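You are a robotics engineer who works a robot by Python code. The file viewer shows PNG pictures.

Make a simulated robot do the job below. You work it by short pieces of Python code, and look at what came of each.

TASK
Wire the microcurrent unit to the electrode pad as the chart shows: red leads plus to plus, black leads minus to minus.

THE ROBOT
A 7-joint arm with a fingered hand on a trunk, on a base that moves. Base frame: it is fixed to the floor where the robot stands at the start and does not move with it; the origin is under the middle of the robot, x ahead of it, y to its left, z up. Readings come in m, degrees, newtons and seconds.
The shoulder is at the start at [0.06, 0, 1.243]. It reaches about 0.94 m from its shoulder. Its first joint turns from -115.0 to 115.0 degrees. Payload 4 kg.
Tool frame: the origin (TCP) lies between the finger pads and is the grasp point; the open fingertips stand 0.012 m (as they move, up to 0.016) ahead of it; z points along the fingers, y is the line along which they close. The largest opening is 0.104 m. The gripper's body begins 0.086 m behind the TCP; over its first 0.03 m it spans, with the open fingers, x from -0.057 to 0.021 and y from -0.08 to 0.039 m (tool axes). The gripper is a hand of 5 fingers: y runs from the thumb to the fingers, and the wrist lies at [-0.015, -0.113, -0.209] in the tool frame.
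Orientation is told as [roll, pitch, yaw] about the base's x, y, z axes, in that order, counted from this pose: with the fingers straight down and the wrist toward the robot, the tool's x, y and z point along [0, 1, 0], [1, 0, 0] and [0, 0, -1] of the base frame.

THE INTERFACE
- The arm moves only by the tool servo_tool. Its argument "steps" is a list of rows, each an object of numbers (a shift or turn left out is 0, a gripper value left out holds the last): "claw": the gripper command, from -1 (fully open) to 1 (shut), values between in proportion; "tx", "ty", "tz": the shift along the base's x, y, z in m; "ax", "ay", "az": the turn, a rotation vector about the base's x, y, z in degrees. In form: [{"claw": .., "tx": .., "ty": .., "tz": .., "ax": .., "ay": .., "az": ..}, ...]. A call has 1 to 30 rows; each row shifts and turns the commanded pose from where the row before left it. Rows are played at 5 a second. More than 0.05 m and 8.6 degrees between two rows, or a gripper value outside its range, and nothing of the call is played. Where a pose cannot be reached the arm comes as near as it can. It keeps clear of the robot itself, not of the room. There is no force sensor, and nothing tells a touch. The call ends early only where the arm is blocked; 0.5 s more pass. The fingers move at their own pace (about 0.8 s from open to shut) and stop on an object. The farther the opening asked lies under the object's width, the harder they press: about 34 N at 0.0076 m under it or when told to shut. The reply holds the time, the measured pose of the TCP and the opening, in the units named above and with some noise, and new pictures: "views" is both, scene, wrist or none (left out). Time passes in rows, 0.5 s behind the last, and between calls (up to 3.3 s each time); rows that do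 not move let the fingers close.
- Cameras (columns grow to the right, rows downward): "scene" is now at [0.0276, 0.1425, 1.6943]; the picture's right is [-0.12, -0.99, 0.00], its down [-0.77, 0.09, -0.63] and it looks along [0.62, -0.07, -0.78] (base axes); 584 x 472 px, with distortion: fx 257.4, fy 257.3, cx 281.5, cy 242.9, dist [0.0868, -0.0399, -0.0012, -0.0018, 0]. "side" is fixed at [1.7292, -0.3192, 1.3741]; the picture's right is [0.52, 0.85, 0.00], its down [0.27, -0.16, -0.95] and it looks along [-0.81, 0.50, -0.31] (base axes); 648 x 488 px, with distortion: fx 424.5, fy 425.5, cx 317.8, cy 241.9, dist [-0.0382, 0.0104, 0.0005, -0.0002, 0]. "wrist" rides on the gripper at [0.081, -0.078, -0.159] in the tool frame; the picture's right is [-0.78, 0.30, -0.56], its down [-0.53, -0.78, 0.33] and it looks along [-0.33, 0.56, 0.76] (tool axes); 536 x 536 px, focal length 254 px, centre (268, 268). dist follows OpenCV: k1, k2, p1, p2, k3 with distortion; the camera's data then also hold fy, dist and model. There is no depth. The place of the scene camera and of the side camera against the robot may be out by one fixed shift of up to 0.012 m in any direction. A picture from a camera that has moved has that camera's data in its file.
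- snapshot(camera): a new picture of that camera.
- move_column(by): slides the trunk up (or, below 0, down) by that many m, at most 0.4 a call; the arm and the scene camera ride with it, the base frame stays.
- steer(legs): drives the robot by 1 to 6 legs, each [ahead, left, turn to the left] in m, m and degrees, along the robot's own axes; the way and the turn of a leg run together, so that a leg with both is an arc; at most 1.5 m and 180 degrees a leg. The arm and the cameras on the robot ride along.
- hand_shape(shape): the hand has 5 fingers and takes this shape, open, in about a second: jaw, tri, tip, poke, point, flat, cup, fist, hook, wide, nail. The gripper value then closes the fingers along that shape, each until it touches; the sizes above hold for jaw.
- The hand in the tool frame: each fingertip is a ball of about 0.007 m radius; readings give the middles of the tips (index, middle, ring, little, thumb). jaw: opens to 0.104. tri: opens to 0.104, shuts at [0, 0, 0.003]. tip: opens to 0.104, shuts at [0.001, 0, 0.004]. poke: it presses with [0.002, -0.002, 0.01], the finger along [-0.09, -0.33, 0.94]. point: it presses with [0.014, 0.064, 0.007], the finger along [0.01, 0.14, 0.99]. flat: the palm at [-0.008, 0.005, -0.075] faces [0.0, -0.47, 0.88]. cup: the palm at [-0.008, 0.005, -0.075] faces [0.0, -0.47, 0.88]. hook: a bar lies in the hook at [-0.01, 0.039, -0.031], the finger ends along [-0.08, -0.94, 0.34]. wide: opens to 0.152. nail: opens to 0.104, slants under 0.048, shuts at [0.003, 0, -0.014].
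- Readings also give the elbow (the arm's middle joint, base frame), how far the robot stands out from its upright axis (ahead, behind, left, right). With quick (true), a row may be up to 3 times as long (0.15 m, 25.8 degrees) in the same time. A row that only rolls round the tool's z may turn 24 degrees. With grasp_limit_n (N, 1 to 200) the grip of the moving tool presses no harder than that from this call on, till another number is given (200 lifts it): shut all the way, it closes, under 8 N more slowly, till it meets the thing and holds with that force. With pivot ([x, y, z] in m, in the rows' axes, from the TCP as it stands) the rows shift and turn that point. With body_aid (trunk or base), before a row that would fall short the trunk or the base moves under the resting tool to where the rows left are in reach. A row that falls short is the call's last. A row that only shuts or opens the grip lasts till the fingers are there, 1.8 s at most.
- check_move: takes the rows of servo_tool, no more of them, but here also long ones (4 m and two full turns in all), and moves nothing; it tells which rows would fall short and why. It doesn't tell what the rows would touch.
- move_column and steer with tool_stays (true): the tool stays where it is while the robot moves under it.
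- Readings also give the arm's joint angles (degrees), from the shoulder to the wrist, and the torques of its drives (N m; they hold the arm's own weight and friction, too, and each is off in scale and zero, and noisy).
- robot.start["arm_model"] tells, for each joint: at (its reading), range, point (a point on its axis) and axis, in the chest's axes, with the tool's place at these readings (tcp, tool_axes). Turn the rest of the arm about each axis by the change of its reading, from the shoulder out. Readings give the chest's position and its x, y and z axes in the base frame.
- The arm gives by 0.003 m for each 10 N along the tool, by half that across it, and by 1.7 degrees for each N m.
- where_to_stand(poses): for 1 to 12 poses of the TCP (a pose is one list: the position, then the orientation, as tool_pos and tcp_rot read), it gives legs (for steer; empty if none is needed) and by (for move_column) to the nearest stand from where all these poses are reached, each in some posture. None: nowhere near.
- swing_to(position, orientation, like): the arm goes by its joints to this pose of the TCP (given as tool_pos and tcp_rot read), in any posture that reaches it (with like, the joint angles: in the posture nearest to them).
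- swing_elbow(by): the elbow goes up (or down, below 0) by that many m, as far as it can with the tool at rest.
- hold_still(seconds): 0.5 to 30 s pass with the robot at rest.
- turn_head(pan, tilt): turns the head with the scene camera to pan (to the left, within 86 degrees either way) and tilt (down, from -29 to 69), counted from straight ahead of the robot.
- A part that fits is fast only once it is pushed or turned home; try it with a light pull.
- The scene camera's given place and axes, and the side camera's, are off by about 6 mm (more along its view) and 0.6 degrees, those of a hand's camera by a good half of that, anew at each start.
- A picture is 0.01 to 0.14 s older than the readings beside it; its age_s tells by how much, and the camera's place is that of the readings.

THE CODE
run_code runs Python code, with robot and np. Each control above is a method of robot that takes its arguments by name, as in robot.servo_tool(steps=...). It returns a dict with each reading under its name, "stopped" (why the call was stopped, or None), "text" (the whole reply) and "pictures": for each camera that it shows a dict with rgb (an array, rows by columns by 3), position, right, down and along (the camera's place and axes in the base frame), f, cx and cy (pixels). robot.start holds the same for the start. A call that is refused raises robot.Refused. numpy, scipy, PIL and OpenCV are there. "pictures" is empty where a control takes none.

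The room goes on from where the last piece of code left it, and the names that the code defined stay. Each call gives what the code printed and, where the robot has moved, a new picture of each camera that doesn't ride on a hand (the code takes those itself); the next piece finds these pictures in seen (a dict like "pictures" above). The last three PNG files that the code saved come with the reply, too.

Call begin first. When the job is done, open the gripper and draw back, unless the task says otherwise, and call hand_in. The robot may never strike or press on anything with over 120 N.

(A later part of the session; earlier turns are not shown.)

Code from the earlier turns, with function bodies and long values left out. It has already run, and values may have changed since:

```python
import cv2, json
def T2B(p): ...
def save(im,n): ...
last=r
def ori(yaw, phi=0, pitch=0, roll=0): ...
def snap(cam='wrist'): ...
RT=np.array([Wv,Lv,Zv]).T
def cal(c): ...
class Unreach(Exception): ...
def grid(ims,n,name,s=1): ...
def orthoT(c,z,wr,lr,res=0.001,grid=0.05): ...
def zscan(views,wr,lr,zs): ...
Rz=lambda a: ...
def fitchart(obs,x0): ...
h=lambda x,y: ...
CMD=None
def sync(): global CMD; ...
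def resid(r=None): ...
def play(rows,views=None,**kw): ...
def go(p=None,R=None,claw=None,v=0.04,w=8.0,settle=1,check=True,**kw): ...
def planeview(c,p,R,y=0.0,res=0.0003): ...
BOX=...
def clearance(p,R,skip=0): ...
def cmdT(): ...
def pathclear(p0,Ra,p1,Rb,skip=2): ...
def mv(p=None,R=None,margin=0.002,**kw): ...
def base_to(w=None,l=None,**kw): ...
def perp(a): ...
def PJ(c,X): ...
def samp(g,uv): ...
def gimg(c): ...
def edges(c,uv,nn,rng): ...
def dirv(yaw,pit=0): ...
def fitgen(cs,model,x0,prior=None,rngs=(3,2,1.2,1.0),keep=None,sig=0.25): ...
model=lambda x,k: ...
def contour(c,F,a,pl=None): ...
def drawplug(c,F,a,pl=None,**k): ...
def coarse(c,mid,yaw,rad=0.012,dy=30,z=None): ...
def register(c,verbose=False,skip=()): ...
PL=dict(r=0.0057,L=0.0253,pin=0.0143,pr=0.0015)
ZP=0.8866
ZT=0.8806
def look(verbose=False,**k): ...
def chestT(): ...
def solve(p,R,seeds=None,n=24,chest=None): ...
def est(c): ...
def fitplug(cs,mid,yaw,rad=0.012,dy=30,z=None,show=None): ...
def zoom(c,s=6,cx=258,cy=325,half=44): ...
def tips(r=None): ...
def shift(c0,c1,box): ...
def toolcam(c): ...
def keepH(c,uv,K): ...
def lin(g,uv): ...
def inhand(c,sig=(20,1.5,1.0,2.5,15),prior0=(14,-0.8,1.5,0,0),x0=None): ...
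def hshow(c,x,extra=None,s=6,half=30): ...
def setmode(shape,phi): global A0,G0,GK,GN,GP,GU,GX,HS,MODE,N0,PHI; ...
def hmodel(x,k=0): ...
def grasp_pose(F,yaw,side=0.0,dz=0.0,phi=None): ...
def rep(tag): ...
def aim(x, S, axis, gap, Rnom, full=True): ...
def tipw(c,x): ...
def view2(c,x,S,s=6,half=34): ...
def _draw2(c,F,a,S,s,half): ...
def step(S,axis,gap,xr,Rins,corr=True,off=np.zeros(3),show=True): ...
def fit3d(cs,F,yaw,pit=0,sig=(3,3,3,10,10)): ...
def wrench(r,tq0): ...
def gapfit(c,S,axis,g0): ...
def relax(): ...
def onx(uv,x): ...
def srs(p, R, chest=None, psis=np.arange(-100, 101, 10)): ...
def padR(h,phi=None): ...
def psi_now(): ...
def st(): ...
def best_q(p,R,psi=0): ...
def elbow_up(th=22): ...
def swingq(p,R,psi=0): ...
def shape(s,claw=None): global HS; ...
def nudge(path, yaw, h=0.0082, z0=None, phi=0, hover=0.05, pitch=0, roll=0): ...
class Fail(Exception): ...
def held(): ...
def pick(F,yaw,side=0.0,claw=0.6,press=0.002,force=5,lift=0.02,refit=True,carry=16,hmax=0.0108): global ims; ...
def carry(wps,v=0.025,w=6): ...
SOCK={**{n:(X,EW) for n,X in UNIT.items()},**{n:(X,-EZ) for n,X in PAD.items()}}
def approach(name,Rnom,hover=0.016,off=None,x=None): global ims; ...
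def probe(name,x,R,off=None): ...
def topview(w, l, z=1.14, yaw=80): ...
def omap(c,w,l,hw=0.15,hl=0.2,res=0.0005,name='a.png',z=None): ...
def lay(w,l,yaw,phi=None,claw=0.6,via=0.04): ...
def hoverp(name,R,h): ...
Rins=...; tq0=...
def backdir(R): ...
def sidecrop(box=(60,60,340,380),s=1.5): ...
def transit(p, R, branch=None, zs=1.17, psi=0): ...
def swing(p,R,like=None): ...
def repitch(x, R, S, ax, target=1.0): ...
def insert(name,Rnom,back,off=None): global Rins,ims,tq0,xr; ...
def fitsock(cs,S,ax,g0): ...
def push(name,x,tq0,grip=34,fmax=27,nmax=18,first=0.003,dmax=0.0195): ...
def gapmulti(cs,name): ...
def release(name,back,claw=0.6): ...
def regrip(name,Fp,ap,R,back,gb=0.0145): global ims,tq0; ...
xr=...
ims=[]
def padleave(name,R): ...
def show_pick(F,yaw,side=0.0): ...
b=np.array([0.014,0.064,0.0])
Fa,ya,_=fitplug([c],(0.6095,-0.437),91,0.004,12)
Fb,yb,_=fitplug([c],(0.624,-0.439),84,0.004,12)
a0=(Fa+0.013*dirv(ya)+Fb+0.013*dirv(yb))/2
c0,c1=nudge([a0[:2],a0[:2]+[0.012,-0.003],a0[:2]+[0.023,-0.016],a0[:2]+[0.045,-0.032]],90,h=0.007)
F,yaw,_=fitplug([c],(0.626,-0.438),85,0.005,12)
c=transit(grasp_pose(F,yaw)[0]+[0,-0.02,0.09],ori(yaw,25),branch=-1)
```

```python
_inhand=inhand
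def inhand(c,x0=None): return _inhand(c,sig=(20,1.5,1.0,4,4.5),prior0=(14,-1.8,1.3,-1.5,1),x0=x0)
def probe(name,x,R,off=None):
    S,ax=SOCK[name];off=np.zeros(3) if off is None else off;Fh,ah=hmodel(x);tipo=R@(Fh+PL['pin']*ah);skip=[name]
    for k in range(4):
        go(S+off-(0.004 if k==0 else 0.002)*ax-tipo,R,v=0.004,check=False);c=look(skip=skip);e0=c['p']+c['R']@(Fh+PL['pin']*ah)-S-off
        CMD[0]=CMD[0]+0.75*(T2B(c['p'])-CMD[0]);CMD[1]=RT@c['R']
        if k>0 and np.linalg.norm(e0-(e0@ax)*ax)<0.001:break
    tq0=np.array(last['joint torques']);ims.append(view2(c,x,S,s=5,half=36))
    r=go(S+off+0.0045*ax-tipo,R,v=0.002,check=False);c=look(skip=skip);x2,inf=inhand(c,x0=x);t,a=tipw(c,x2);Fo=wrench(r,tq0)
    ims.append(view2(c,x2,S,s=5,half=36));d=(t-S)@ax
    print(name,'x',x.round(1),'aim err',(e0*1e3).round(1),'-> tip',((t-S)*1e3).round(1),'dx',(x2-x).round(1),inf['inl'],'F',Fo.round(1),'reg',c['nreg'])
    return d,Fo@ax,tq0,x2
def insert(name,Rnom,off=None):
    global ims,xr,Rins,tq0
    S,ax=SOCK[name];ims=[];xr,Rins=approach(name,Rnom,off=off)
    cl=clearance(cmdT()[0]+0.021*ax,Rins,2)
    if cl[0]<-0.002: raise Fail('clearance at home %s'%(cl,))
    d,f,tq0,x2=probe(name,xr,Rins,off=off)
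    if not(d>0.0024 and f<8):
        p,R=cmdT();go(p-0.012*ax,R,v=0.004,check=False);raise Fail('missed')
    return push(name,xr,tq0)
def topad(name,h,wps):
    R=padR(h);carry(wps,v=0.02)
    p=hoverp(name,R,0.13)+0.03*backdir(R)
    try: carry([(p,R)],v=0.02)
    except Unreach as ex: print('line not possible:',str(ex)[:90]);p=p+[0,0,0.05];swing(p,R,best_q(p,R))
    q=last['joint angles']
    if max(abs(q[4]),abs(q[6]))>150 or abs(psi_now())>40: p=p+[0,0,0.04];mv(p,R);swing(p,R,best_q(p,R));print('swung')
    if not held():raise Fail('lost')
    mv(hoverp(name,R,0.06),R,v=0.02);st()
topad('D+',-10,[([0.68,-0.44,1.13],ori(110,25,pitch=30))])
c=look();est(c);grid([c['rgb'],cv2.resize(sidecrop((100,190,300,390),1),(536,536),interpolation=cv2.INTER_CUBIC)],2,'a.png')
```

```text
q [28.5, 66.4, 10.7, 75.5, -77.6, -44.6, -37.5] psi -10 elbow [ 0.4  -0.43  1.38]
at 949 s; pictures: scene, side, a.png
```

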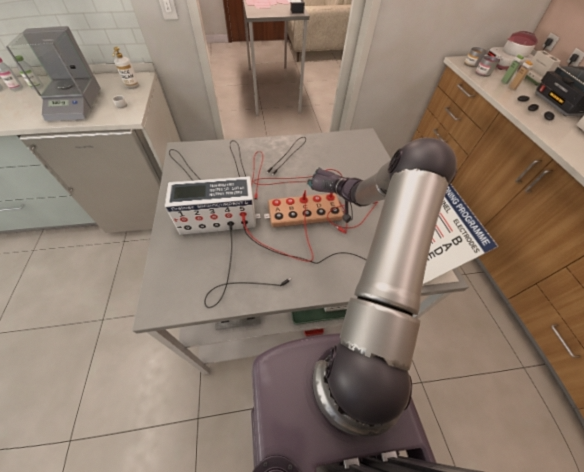

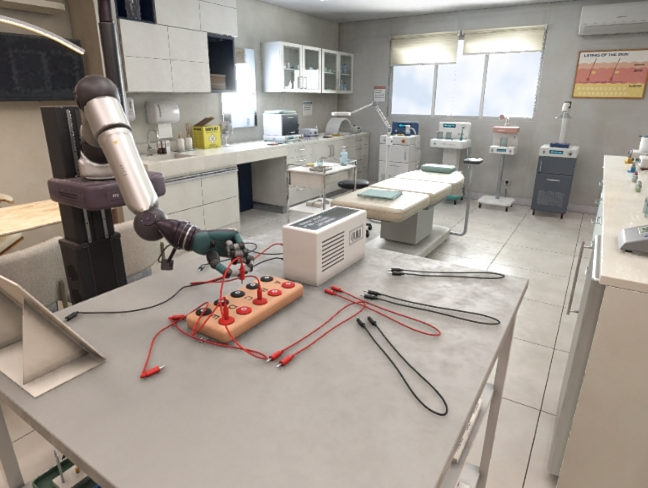

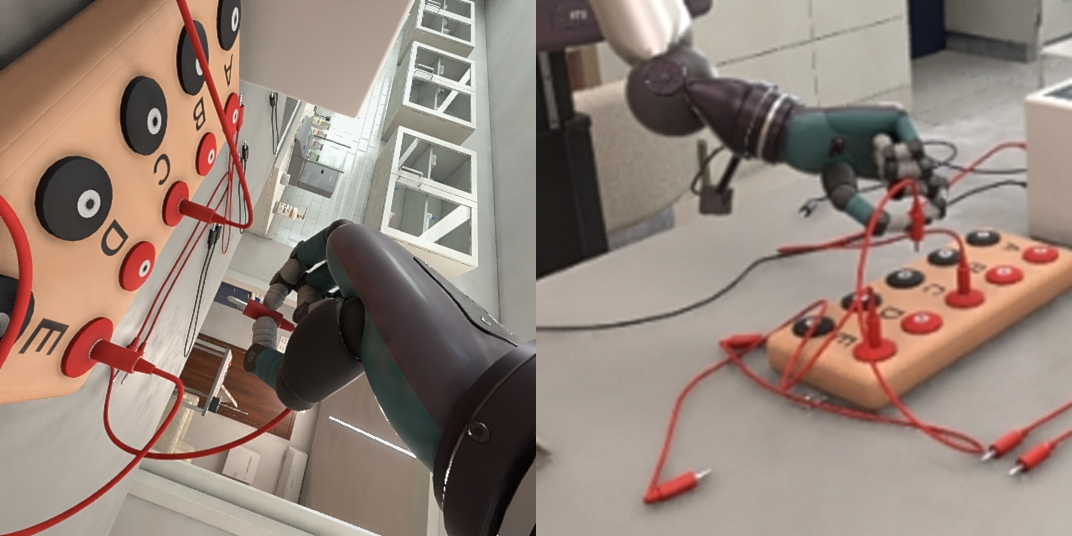

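```python
try:
    ck=insert('D+',padR(-10));padleave('D+',padR(-10))
finally: grid(ims,5,'a.png',0.85)
```

```text
D+ x [16.7 -2.6  1.3  3.2 -6.1] aim err [0.1 0.9 2.1] -> tip [-0.8  0.3 -4.1] dx [-0.1  0.   0.1  0.6  1. ] 21 F [ 0.5  0.2 -1.8] reg 0
push 8.4/4(1.0) 8.3/7(1.2) 8.8/8(1.4) 11.0/8(0.6) 11.8/10(0.5) 12.3/11(0.4) 14.3/12(1.2) 15.7/13(0.7) 15.9/15(0.8) 16.7/16(1.1) 18.1/17(0.4) 18.5/18(0.4) 19.3/19(0.6) 21.1/20(1.1) F [  4.   7. -20.]
D+ gap 2.8 tilt 0.9 0.3 [(np.float64(2.8), 41), (np.float64(2.7), 41), (np.float64(2.7), 41)]
at 972 s; pictures: scene, side, a.png
```

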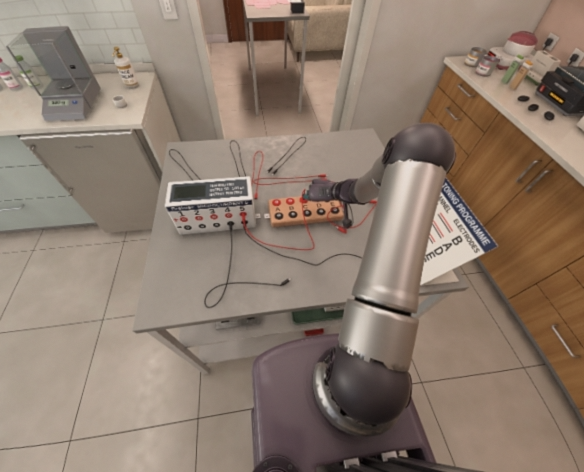

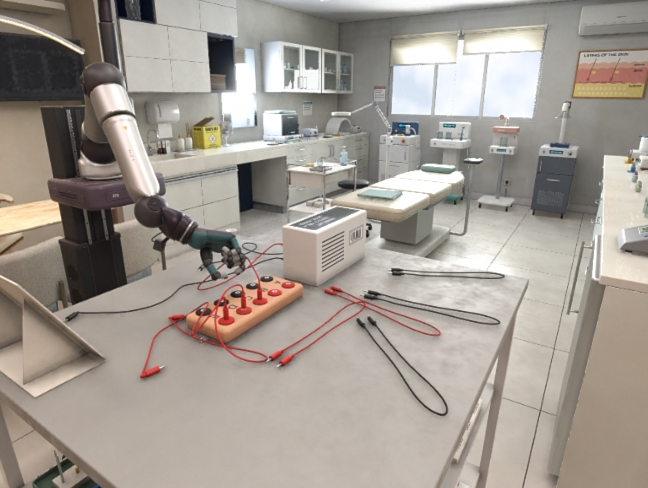

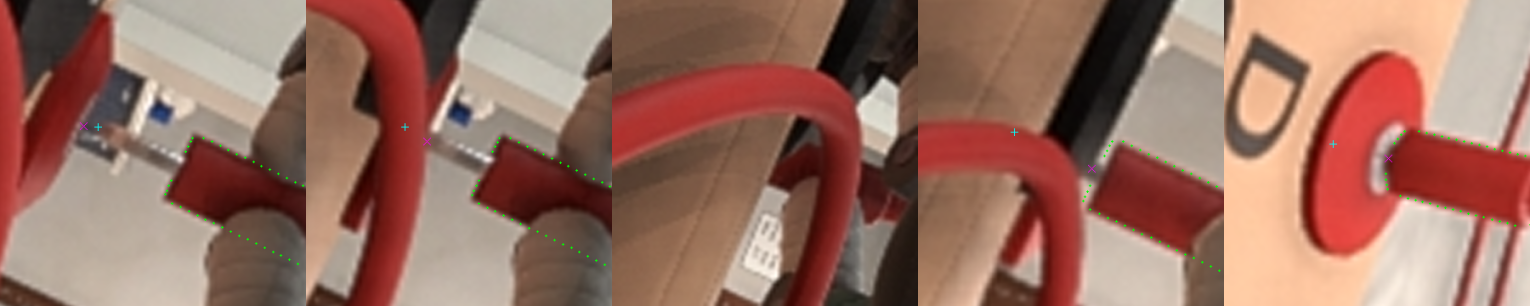

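```python
S,ax=SOCK['D+'];setmode('nail',32);R=padR(-10);bd=backdir(R)
try:
    xr=regrip('D+',S-0.0028*ax,ax,R,0.03*bd+[0,0,0.015])
    push('D+',xr,tq0,first=0.001,dmax=0.0175,fmax=20)
    release('D+',0.035*bd+[0,0,0.012])
finally: grid(ims,4,'a.png')
grid([sidecrop((150,220,310,360),4),cv2.resize(snap('scene')[0]['rgb'][140:280,240:400],None,fx=4,fy=4,interpolation=cv2.INTER_CUBIC)],2,'b.png')
```

```text
[15.3 -1.2  0.9 -0.3 -0.6] 22 [  3.    9.4 -13.4] [  2.1 -11.1 -15.7]
push 12.1/2(0.5) 12.7/5(0.7) 15.0/4(0.7) 15.3/7(0.6) 15.9/8(1.0) 17.3/9(0.4) 16.4/11(0.2) 16.7/12(0.1) 18.5/14(1.8) F [ -4.   2. -14.]
at 988 s; pictures: scene, side, a.png, b.png
```

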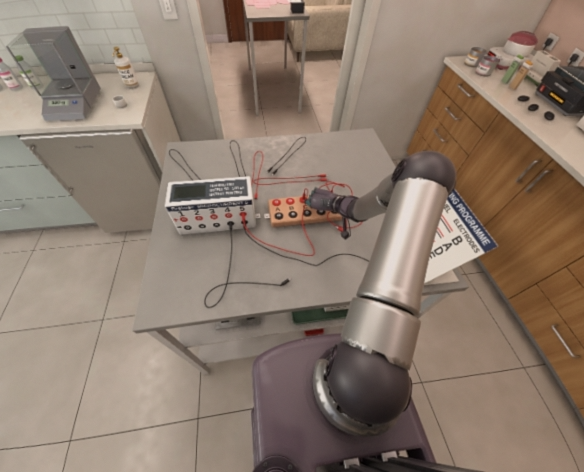

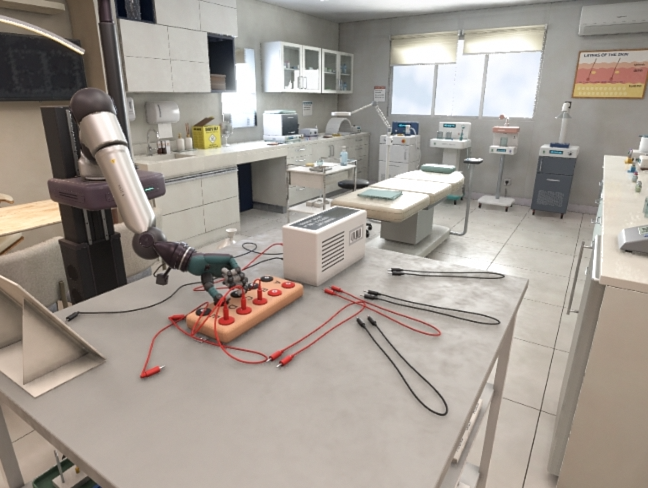

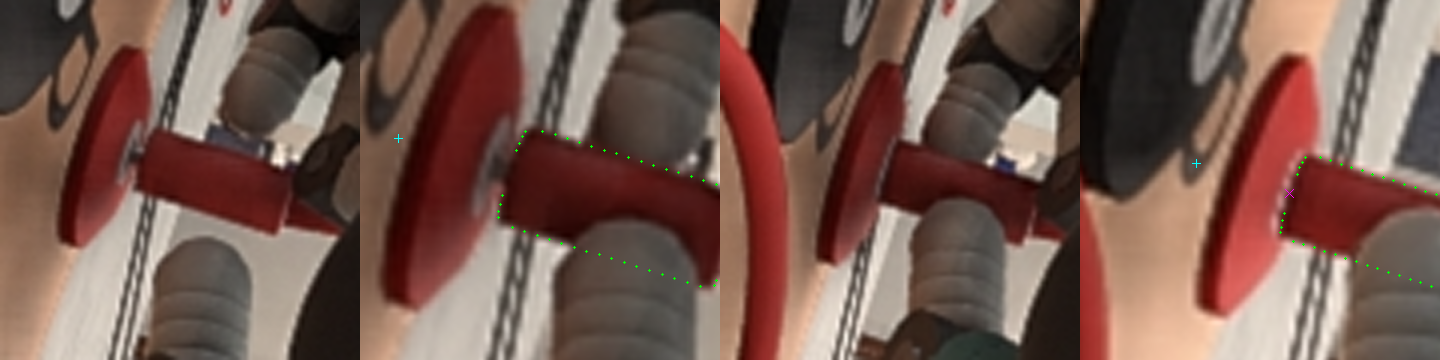

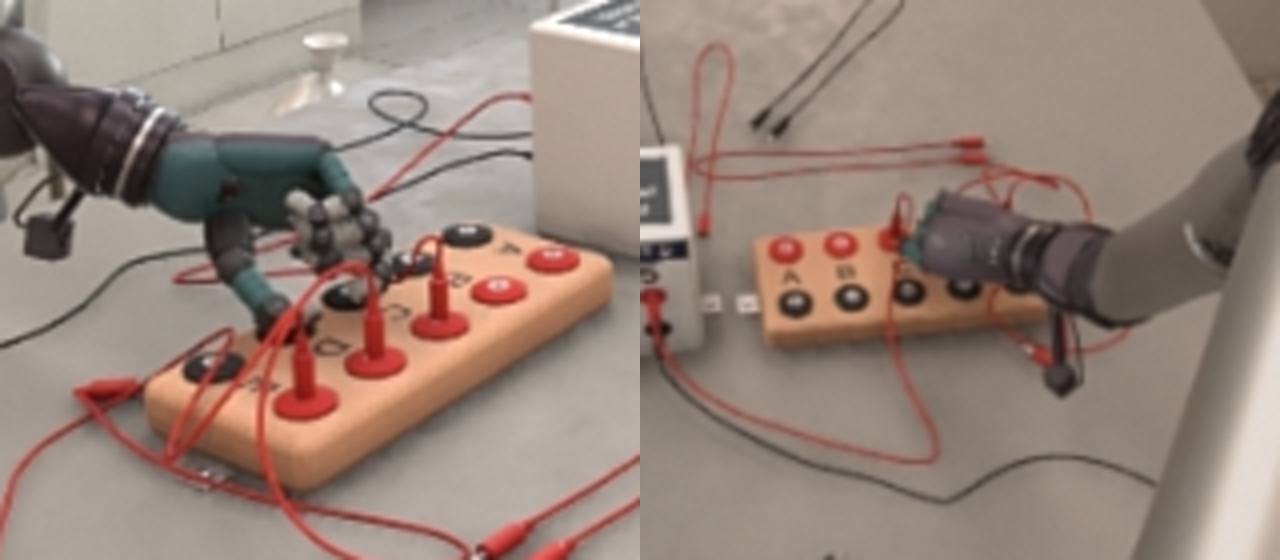

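```python
p,R=cmdT();mv(p+[-0.01,0,0.05],R,v=0.01);a=sidecrop((150,200,310,360),3);p,R=cmdT();mv([p[0],p[1],1.08],R);setmode('nail',25)
c=transit([0.64,-0.46,1.17],ori(80,0));st();save(orthoT(c,ZP,(0.40,1.0),(-0.72,-0.15),0.0006,0.05),'a.png');save(a,'b.png')
```

```text
q [25.7, 24.1, 2.7, 97.0, 16.6, 23.9, -26.2] psi -1 elbow [ 0.25 -0.34  1.56]
at 997 s; pictures: scene, side, a.png, b.png
```

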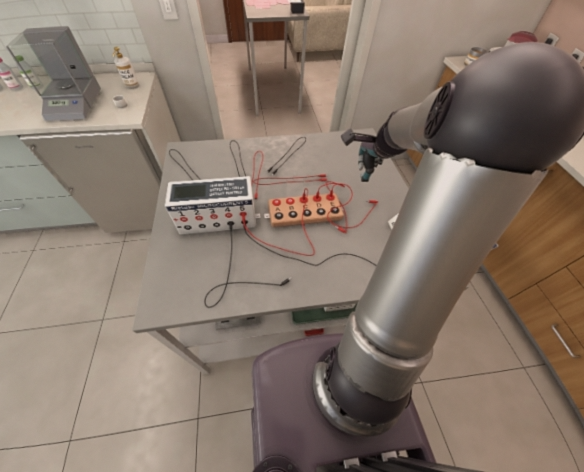

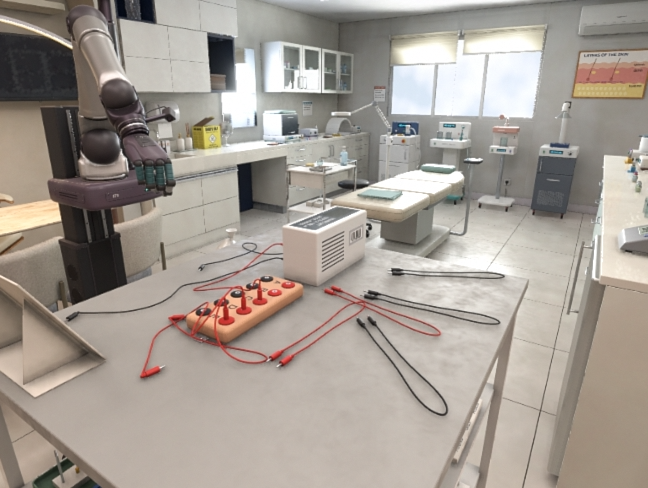

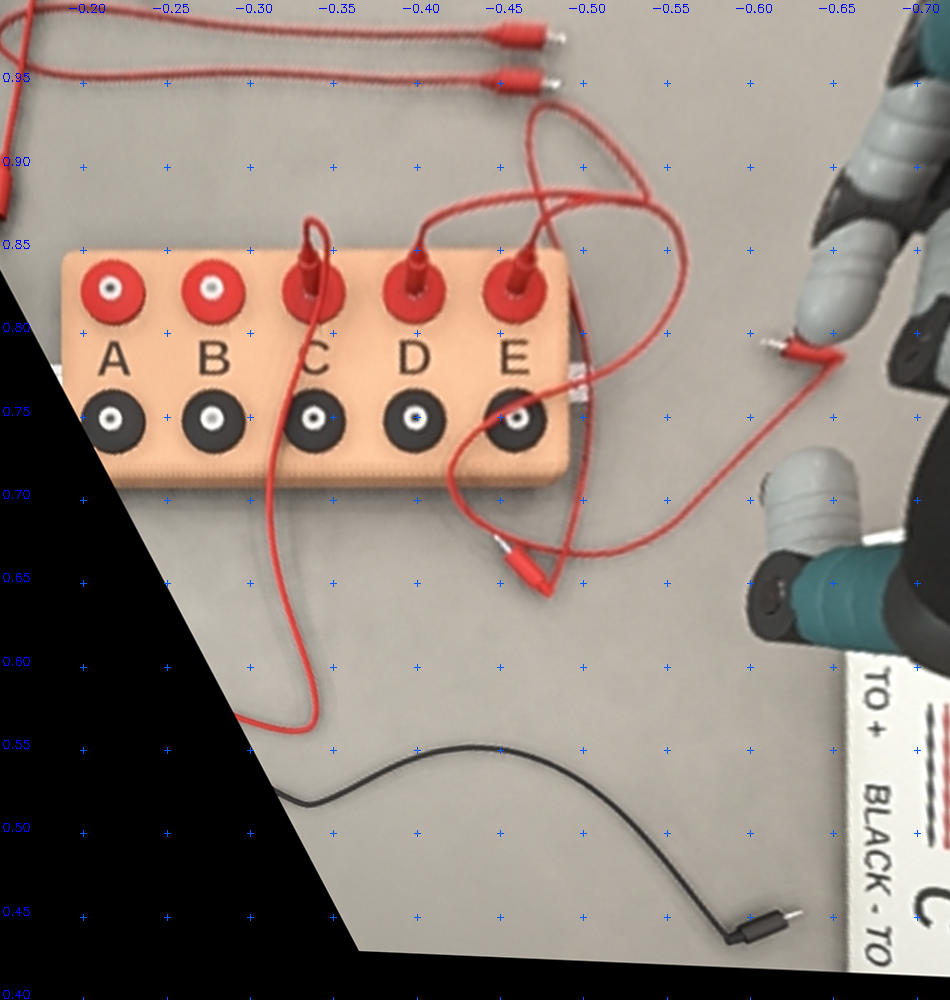

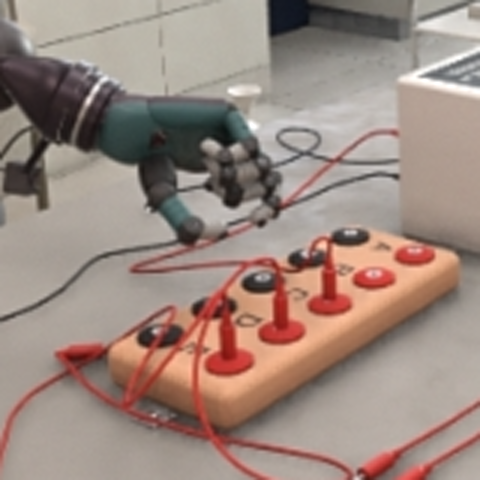

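```python
def gopick(mid,yaw,c=None,rad=0.01,dy=20,branch=-1,side=0.0,zs=1.17):
    if c is not None:
        F,yaw,_=fitplug([c],mid,yaw,rad,dy)
    else: F=np.array([mid[0],mid[1],ZP])+0.0127*dirv(yaw)
    shape('nail',0.6);setmode('nail',25);p,R=grasp_pose(F,yaw);cl=clearance(p,R,2)
    if cl[0]<0.001: raise Fail('clearance %s'%(cl,))
    c=transit(p-0.03*dirv(yaw)+[0,0,0.08],R,branch=branch,zs=zs)
    m=F-0.0127*dirv(yaw);F,yaw,inf=fitplug([c],m,yaw,0.005 if c is not None else rad,12)
    save(orthoT(c,ZP,(m[0]-0.07,m[0]+0.07),(m[1]-0.07,m[1]+0.07),0.00039,0)[:360,:360],'tmp_.jpg')
    if inf['inl']<28: grid([c],1,'a.png');raise Fail('poor plug fit')
    return show_pick(F,yaw,side)
xh=gopick((0.445,-0.605),-65,c)
topad('C-',-10,[([0.47,-0.55,0.98],ori(-60,25)),([0.56,-0.40,1.06],ori(0,25)),([0.60,-0.37,1.07],ori(60,25,pitch=10)),([0.66,-0.36,1.08],ori(115,25,pitch=45))])
c=look();est(c);grid([c['rgb'],cv2.resize(sidecrop((100,190,300,390),1),(536,536),interpolation=cv2.INTER_CUBIC)],2,'b.png')
```

```text
plug [ 0.4491 -0.6188  0.8866] yaw -67.2 score 0.83 44 43 med 0.10
plug [ 0.4495 -0.6167  0.8866] yaw -67.9 score 0.82 44 42 med 0.10
refit [ 0.3 -1.3] 0.1 35; tips 8.2 mm up; inhand [14.6 -2.3  1.2 -3.1  2.5] 22 [  4.2   9.  -12.7] [  2.2 -12.  -15.1]
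q [45.1, 66.0, 35.0, 95.3, -72.1, -32.6, -64.4] psi -33 elbow [ 0.35 -0.51  1.39]
at 1026 s; pictures: scene, side, a.png, b.png
```

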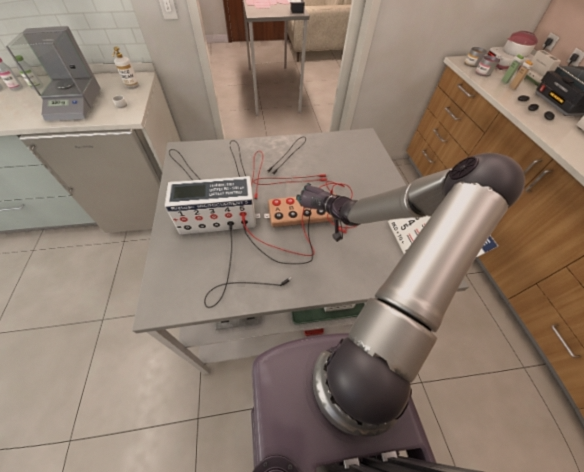

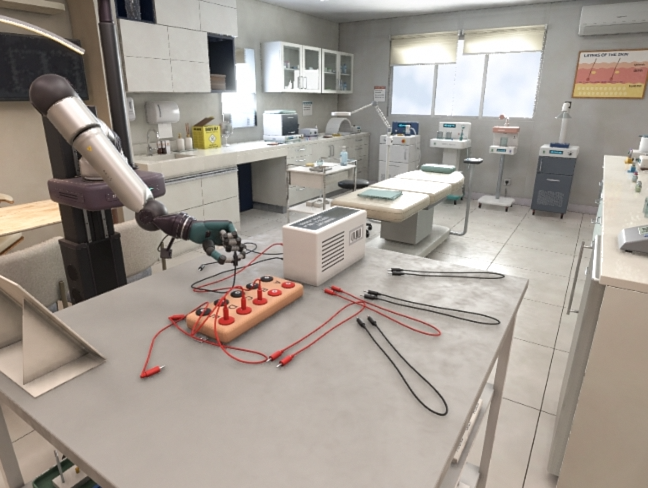

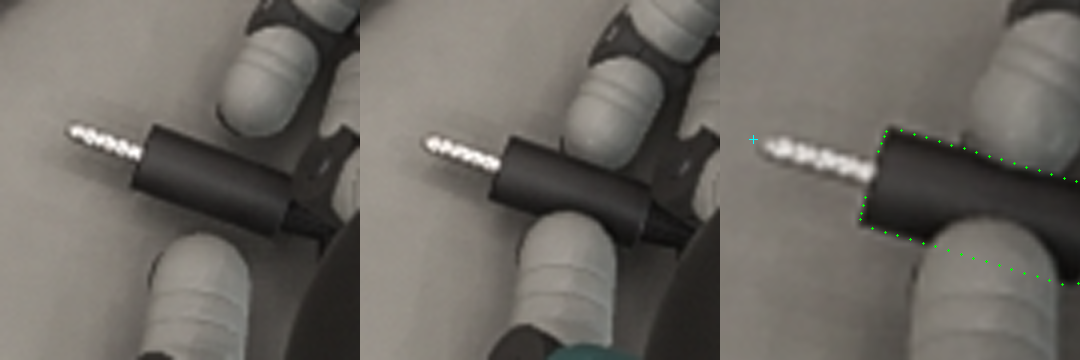

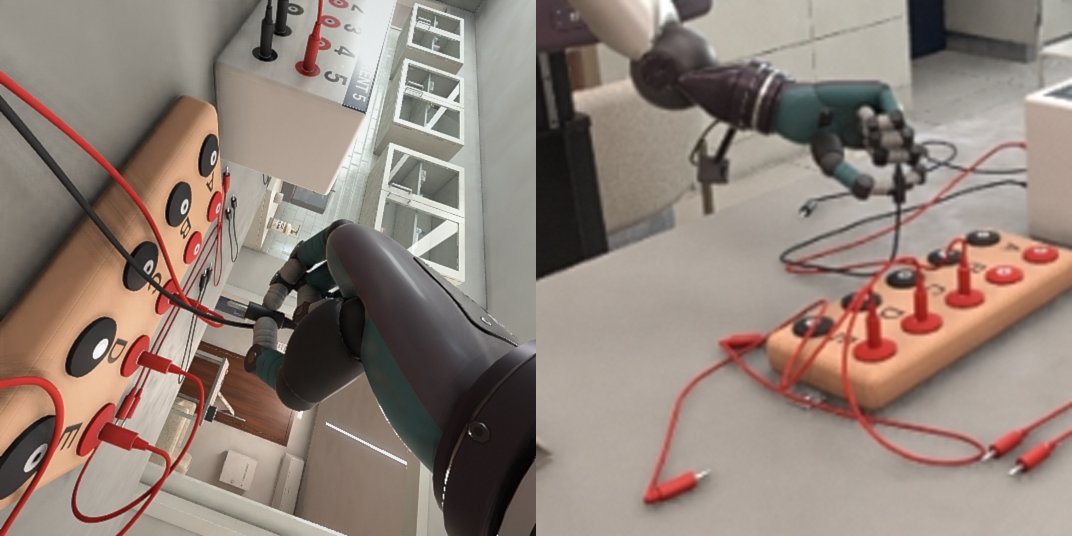

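```python
elbow_up(20);R=padR(-10);ph=hoverp('C-',R,0.018)
mv(ph+[0.0,-0.035,0.04],R,v=0.01);mv(ph+[0.0,-0.035,0.0],R,v=0.01);mv(ph,R,v=0.008);c=look();est(c)
grid([c['rgb'],cv2.resize(sidecrop((170,240,280,350),1),(536,536),interpolation=cv2.INTER_CUBIC)],2,'b.png')
```

```text
at 1033 s; pictures: scene, side, b.png
```

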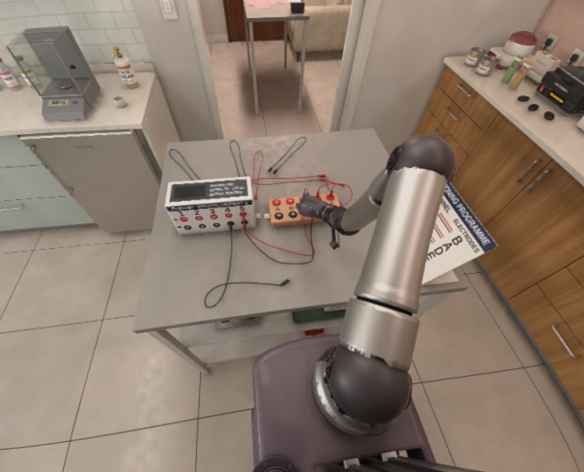

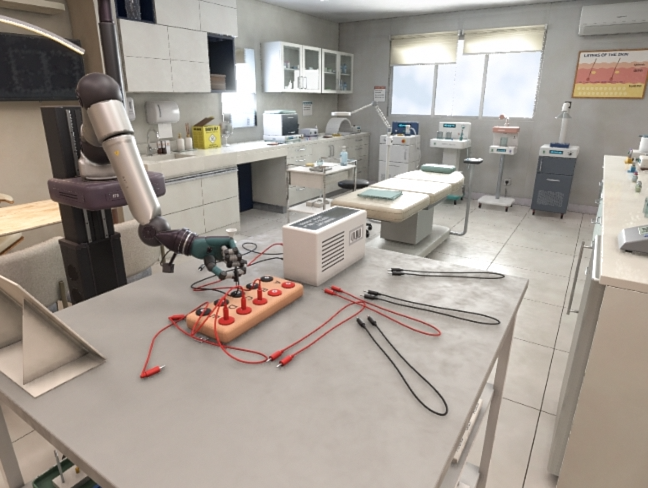

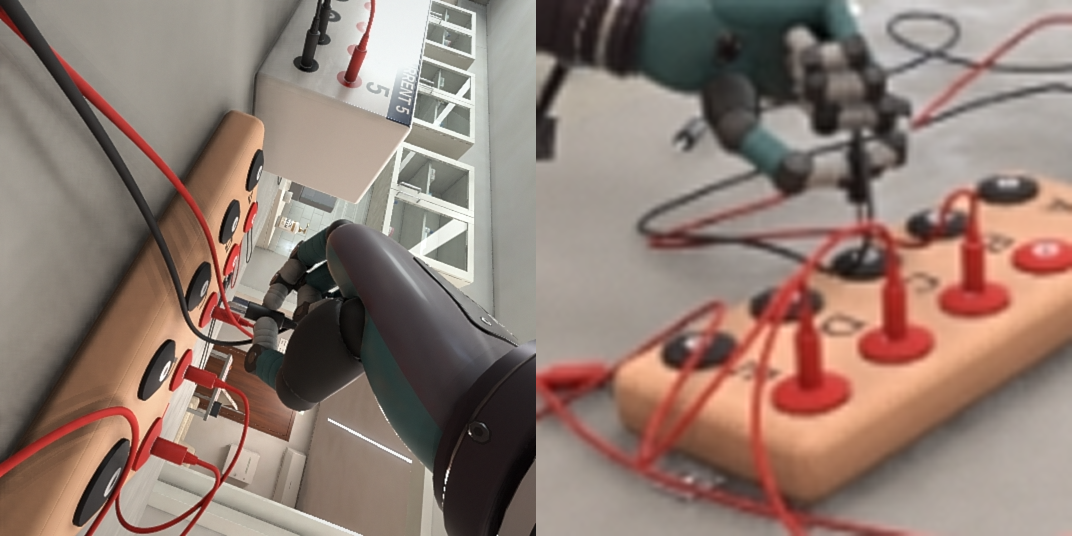

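```python
def padview(name,h):
    R=padR(h,25);bd=backdir(R);R2=padR(h,45);p,_=cmdT()
    mv(p+0.01*bd+[0,0,0.025],v=0.01);mv(hoverp(name,R2,0.035)+0.06*bd,R2,v=0.015,w=4);c=look();est(c)
    g,(Fp,ap)=gapmulti([c],name);ims.append(_draw2(c,Fp,ap,SOCK[name][0],6,30));return g,Fp,ap
def padplug(name,h):
    global ims
    R=padR(h);bd=backdir(R);S,ax=SOCK[name];keep=[]
    try:
        ims=[];xr,Rins=approach(name,R)
        d,f,tq0,x2=probe(name,xr,Rins)
        if not(d>0.0024 and f<8):
            p,R_=cmdT();go(p-0.012*ax,R_,v=0.004,check=False);raise Fail('missed')
        ck=push(name,xr,tq0,fmax=17,dmax=0.0185);release(name,0.033*bd+[0,0,0.012]);ims.pop(-2);g,Fp,ap=padview(name,h);keep=ims;ims=[]
        if g>1.7 or not ck:
            setmode('nail',32)
            if g<6: Fp,ap=S-max(g,1.0)*1e-3*ax,ax
            xr=regrip(name,Fp,ap,padR(h),0.03*bd+[0,0,0.015]);push(name,xr,globals()['tq0'],first=0.001,dmax=0.0172,fmax=13)
            release(name,0.033*bd+[0,0,0.012]);ims=ims[2:3];g,Fp,ap=padview(name,h)
    finally:
        setmode('nail',25);grid(keep+ims,4 if len(keep+ims)<5 else 6,'a.png',0.75)
    return g
padplug('C-',-10);save(sidecrop((150,190,310,350),3),'b.png')
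```

```text
C- x [15.4 -2.5  1.2 -1.8 -1.8] aim err [-0.3 -0.   1.8] -> tip [ 5.   0.3 -2.9] dx [ 0.7 -0.   0.2  0.4  3.9] 11 F [-2.1 -2.2 -3.6] reg 0
push 7.1/2(2.1) 10.1/4(1.7) 10.4/6(1.2) 11.4/8(0.6) 13.8/9(0.8) 15.1/9(1.2) 15.2/10(0.3) 15.1/12(0.2) 17.0/14(0.9) 17.5/14(0.3) 19.6/16(1.7) F [  2.   6. -16.]
C- gap 2.5 tilt 4.6 19.4 [(np.float64(2.5), 32), (np.float64(3.4), 29), (np.float64(9.9), 25)]
[10.7 -1.2  1.1 -2.2 -7.9] 18 [  4.6   9.1 -13.5] [  1.5 -12.3 -16.3]
push 13.3/2(0.9) 14.5/4(0.9) 16.2/7(0.7) 20.1/5(0.2)* F [-2.  0. -5.]
C- gap 0.5 tilt -0.2 -2.3 [(np.float64(0.5), 36), (np.float64(6.6), 22), (np.float64(8.3), 20)]
at 1069 s; pictures: scene, side, a.png, b.png
```

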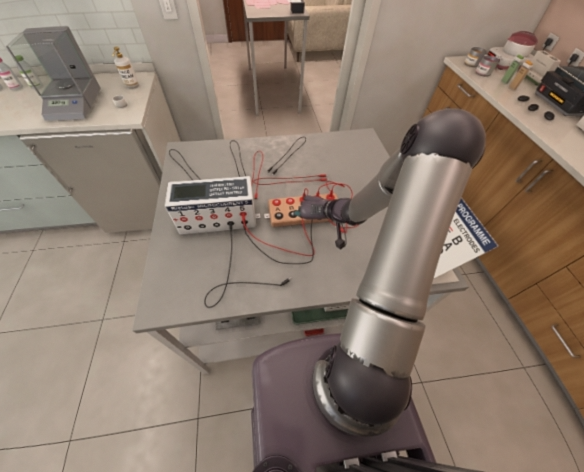

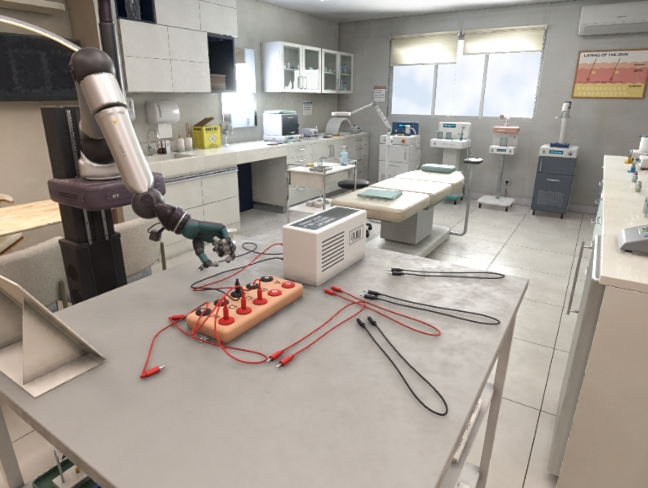

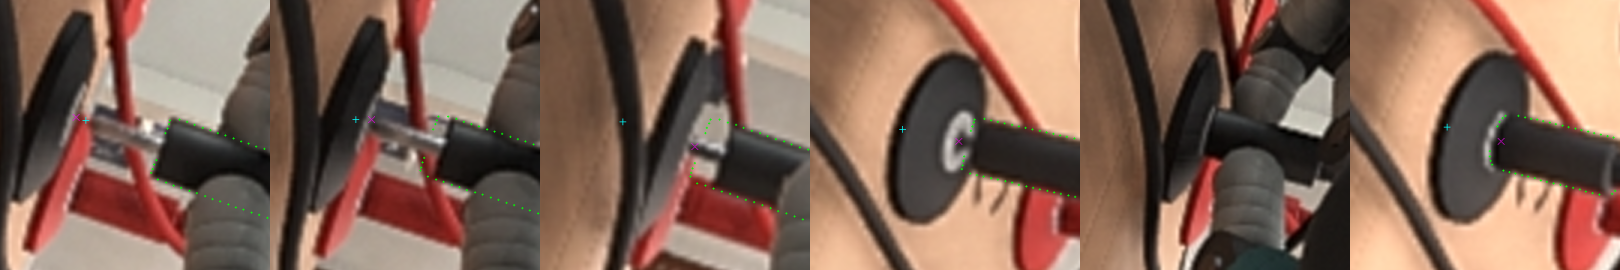

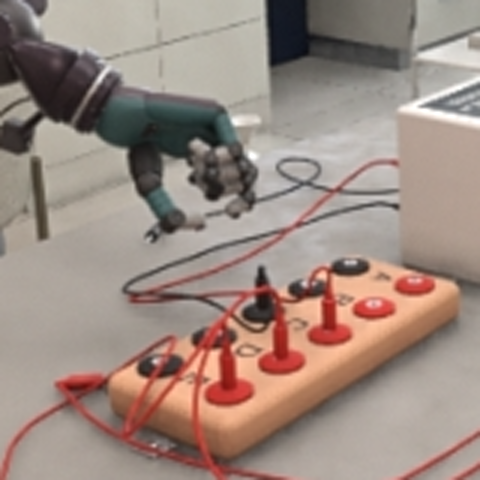

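```python
import inspect
p,R=cmdT()
print(p, np.round(R,2))
st()
print(BOX)
```

```text
[ 0.6888 -0.3321  0.9789] [[-0.69  0.17  0.7 ]
 [ 0.12  0.99 -0.12]
 [-0.71  0.   -0.71]]
q [28.7, 54.2, 12.3, 100.5, -80.2, -36.9, -30.6] psi -10 elbow [ 0.37 -0.41  1.45]
{'table': ([0.37, -0.815, 0.5], [1.32, 0.258, 0.8795]), 'unit': ([0.716, -0.128, 0.8], [0.838, 0.163, 1.04]), 'pad': ([0.706, -0.484, 0.8], [0.836, -0.197, 0.923]), 'chart': ([0.385, -0.8, 0.8], [0.68, -0.655, 0.93]), 'chart2': ([0.385, -0.8, 0.8], [0.68, -0.685, 0.99]), 'chart3': ([0.385, -0.8, 0.8], [0.68, -0.715, 1.04]), 'chart4': ([0.385, -0.8, 0.8], [0.68, -0.745, 1.1])}
at 1069 s; pictures: none, as the robot has not moved
```

```python
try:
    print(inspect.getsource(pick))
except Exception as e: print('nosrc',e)
p,R=cmdT()
mv(p+np.array([-0.03,0,0.13]),R)
st()
c=robot.snapshot(camera='scene')
print(c.keys())
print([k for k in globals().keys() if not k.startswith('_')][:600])
```

```text
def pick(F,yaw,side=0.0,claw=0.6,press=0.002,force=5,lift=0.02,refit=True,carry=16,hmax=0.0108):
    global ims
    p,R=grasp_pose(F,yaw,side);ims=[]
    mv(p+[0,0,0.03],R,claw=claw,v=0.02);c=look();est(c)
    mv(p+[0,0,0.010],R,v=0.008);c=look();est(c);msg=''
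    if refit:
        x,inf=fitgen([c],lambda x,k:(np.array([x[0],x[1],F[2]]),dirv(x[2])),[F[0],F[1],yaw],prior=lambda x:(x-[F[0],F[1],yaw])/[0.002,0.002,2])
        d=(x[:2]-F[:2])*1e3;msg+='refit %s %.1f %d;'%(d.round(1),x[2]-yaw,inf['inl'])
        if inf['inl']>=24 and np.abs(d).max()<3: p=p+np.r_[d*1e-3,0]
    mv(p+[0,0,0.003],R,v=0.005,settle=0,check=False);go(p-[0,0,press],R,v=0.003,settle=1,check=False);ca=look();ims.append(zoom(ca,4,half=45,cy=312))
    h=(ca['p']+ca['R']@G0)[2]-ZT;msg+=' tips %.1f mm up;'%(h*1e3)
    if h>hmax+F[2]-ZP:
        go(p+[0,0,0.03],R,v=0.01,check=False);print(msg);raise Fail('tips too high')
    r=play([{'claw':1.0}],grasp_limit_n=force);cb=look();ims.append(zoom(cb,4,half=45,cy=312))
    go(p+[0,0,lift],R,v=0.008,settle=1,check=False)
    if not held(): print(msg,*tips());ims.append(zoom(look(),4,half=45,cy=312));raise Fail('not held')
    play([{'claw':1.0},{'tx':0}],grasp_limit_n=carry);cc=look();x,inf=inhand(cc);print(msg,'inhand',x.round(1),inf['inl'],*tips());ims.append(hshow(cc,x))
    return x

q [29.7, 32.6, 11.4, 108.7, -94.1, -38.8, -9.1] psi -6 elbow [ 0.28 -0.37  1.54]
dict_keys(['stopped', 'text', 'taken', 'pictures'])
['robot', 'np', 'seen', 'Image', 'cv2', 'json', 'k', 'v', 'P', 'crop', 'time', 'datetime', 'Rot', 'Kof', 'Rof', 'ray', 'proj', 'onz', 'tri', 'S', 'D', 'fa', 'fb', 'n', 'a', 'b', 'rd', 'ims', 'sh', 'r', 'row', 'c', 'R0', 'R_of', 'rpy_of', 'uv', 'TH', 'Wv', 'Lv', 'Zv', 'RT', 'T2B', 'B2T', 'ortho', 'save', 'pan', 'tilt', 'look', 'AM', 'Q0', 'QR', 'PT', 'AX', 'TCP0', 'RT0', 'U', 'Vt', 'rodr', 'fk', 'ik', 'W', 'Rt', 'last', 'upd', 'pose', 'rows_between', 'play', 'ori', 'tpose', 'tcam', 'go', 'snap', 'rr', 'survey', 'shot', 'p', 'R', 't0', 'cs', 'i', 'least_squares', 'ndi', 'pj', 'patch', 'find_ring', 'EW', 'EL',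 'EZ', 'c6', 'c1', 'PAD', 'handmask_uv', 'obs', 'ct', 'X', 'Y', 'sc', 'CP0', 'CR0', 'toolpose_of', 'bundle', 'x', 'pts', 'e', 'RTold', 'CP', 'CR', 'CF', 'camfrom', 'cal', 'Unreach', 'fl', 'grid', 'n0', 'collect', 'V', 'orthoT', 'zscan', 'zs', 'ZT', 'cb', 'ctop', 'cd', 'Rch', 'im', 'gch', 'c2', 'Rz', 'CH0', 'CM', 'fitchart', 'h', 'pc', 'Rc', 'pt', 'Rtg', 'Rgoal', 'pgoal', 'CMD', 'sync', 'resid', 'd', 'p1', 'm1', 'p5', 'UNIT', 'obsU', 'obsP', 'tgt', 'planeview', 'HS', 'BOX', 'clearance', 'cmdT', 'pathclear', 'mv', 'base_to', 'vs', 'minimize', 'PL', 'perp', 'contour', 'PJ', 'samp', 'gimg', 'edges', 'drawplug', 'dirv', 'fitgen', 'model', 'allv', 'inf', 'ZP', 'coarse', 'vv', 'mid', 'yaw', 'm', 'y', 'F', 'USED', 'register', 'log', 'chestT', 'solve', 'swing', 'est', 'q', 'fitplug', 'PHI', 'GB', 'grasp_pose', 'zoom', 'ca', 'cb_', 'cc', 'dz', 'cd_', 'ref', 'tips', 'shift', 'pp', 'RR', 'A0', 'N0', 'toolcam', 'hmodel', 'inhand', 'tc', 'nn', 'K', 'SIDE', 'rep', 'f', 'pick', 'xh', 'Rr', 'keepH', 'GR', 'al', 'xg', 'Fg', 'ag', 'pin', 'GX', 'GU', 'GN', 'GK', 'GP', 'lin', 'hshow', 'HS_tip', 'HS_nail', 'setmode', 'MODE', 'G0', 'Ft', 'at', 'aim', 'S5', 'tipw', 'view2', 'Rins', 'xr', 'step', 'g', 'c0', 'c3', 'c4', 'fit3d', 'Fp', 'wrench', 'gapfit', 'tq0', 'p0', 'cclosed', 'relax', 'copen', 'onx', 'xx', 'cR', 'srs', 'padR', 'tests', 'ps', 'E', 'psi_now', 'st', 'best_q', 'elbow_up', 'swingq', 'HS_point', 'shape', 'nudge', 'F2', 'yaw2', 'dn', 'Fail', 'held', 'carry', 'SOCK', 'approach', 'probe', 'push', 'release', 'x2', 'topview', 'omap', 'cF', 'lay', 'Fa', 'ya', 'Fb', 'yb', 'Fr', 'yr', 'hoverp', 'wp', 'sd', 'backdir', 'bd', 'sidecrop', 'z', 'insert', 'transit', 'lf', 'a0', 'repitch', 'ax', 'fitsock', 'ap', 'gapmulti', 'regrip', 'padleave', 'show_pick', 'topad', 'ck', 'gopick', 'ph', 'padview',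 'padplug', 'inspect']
at 1070 s; pictures: scene, side
```

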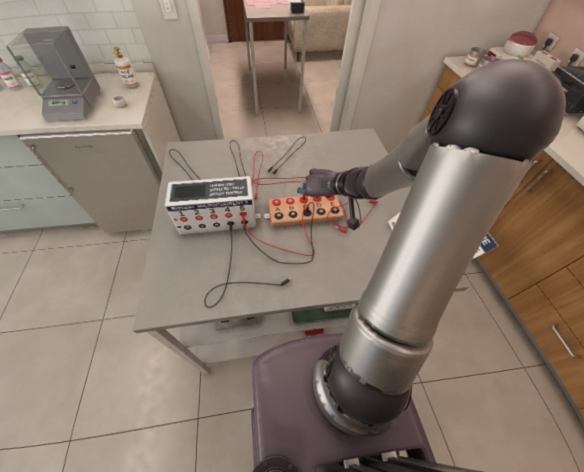

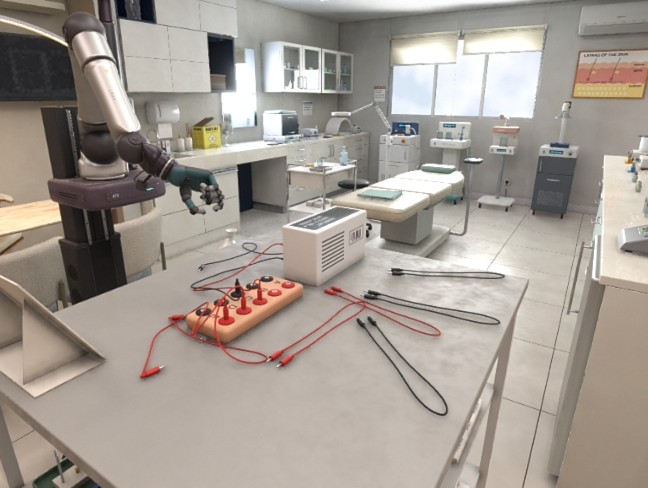

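```python
c=topview(0.76,-0.48,z=1.16,yaw=80)
omap(c,0.76,-0.48,0.22,0.24,0.0005,'a.png')
save(c['rgb'],'b.png')
st()
```

```text
q [18.2, 42.7, -9.2, 69.6, -155.0, -34.0, 150.5] psi 6 elbow [ 0.34 -0.36  1.5 ]
at 1075 s; pictures: scene, side, a.png, b.png
```

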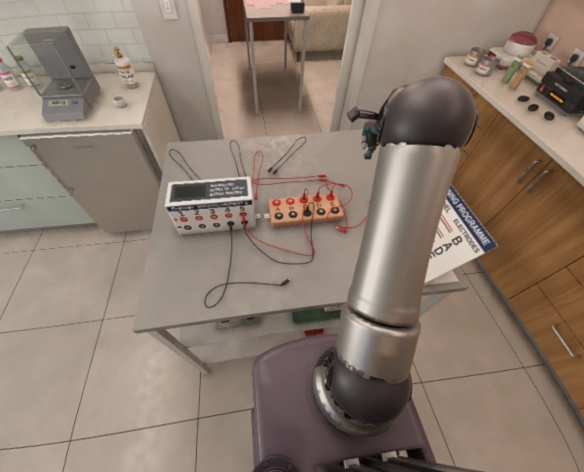

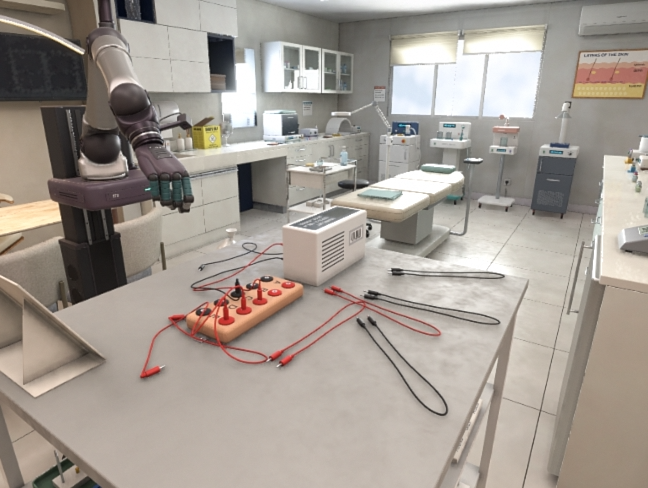

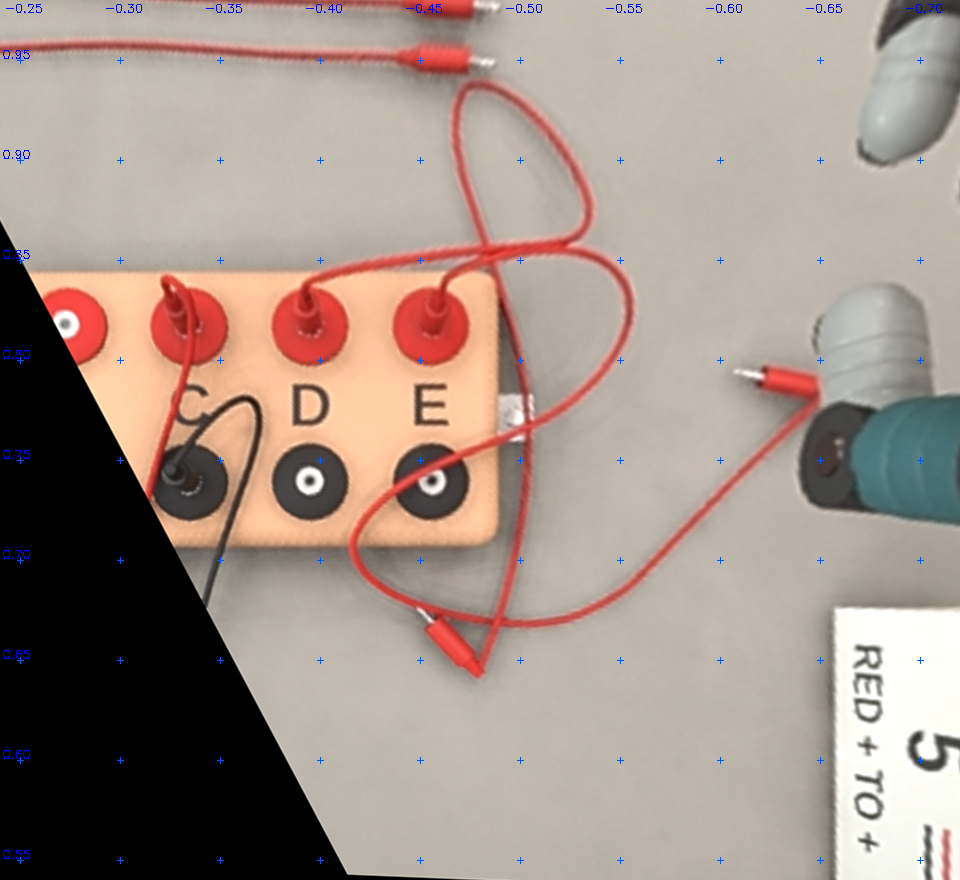

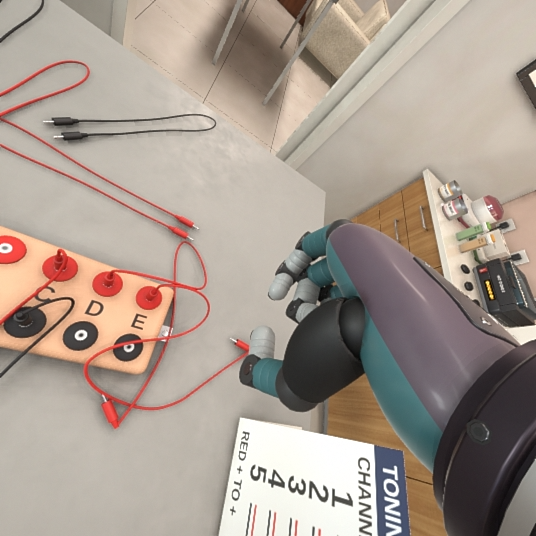

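```python
shape('nail',0.6);setmode('nail',25)
F=np.array([0.792,-0.622,ZP]);yaw=80
p,R=grasp_pose(F,yaw);print(clearance(p,R,2))
c=transit(p-0.03*dirv(yaw)+[0,0,0.08],R,branch=-1);st()
F,yaw,inf=fitplug([c],F-0.0127*dirv(yaw),yaw,0.008,15)
omap(c,0.78,-0.62,0.08,0.08,0.00025,'a.png')
save(c['rgb'],'b.png')
```

```text
(-0.0355, 'chart3', 21)
Traceback (most recent call last):
  File "code103", line 4, in <module>
    c=transit(p-0.03*dirv(yaw)+[0,0,0.08],R,branch=-1);st()
  File "code72", line 6, in transit
    if not sols: raise Unreach('no posture')
                 ^^^^^^^^^^^^^^^^^^^^^^^^^^^
Unreach: no posture
at 1075 s; pictures: scene, side
```

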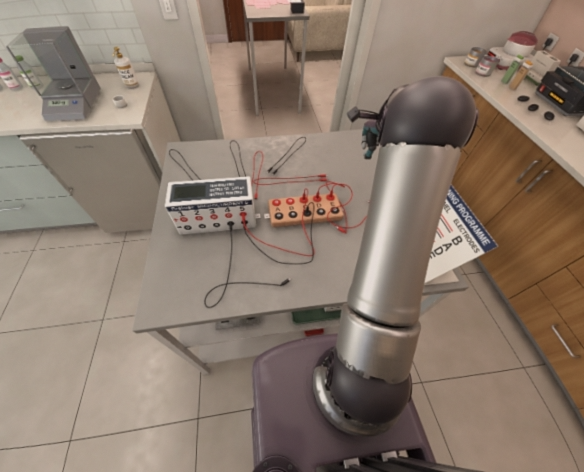

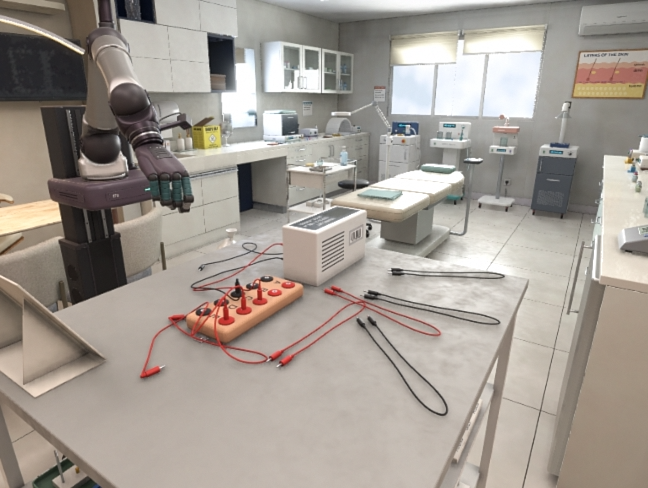

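```python
base_to(l=-0.39)
setmode('nail',0)
F=np.array([0.792,-0.622,ZP]);yaw=80
p,R=grasp_pose(F,yaw);print(clearance(p,R,2))
c=transit(p+[0,0,0.07],R,branch=-1);st()
F,yaw,inf=fitplug([c],F-0.0127*dirv(yaw),yaw,0.008,15)
omap(c,0.78,-0.62,0.08,0.08,0.00025,'a.png')
save(c['rgb'],'b.png')
```

```text
base [ 0.0603 -0.3909  1.2437] 25.6
(0.0098, 'table', 6)
q [18.8, 69.8, -11.2, 58.2, -131.5, -21.2, 130.1] psi 11 elbow [ 0.43 -0.49  1.36]
plug [ 0.7911 -0.6201  0.8866] yaw 78.9 score 0.74 42 42 med 0.06
at 1080 s; pictures: scene, side, a.png, b.png
```

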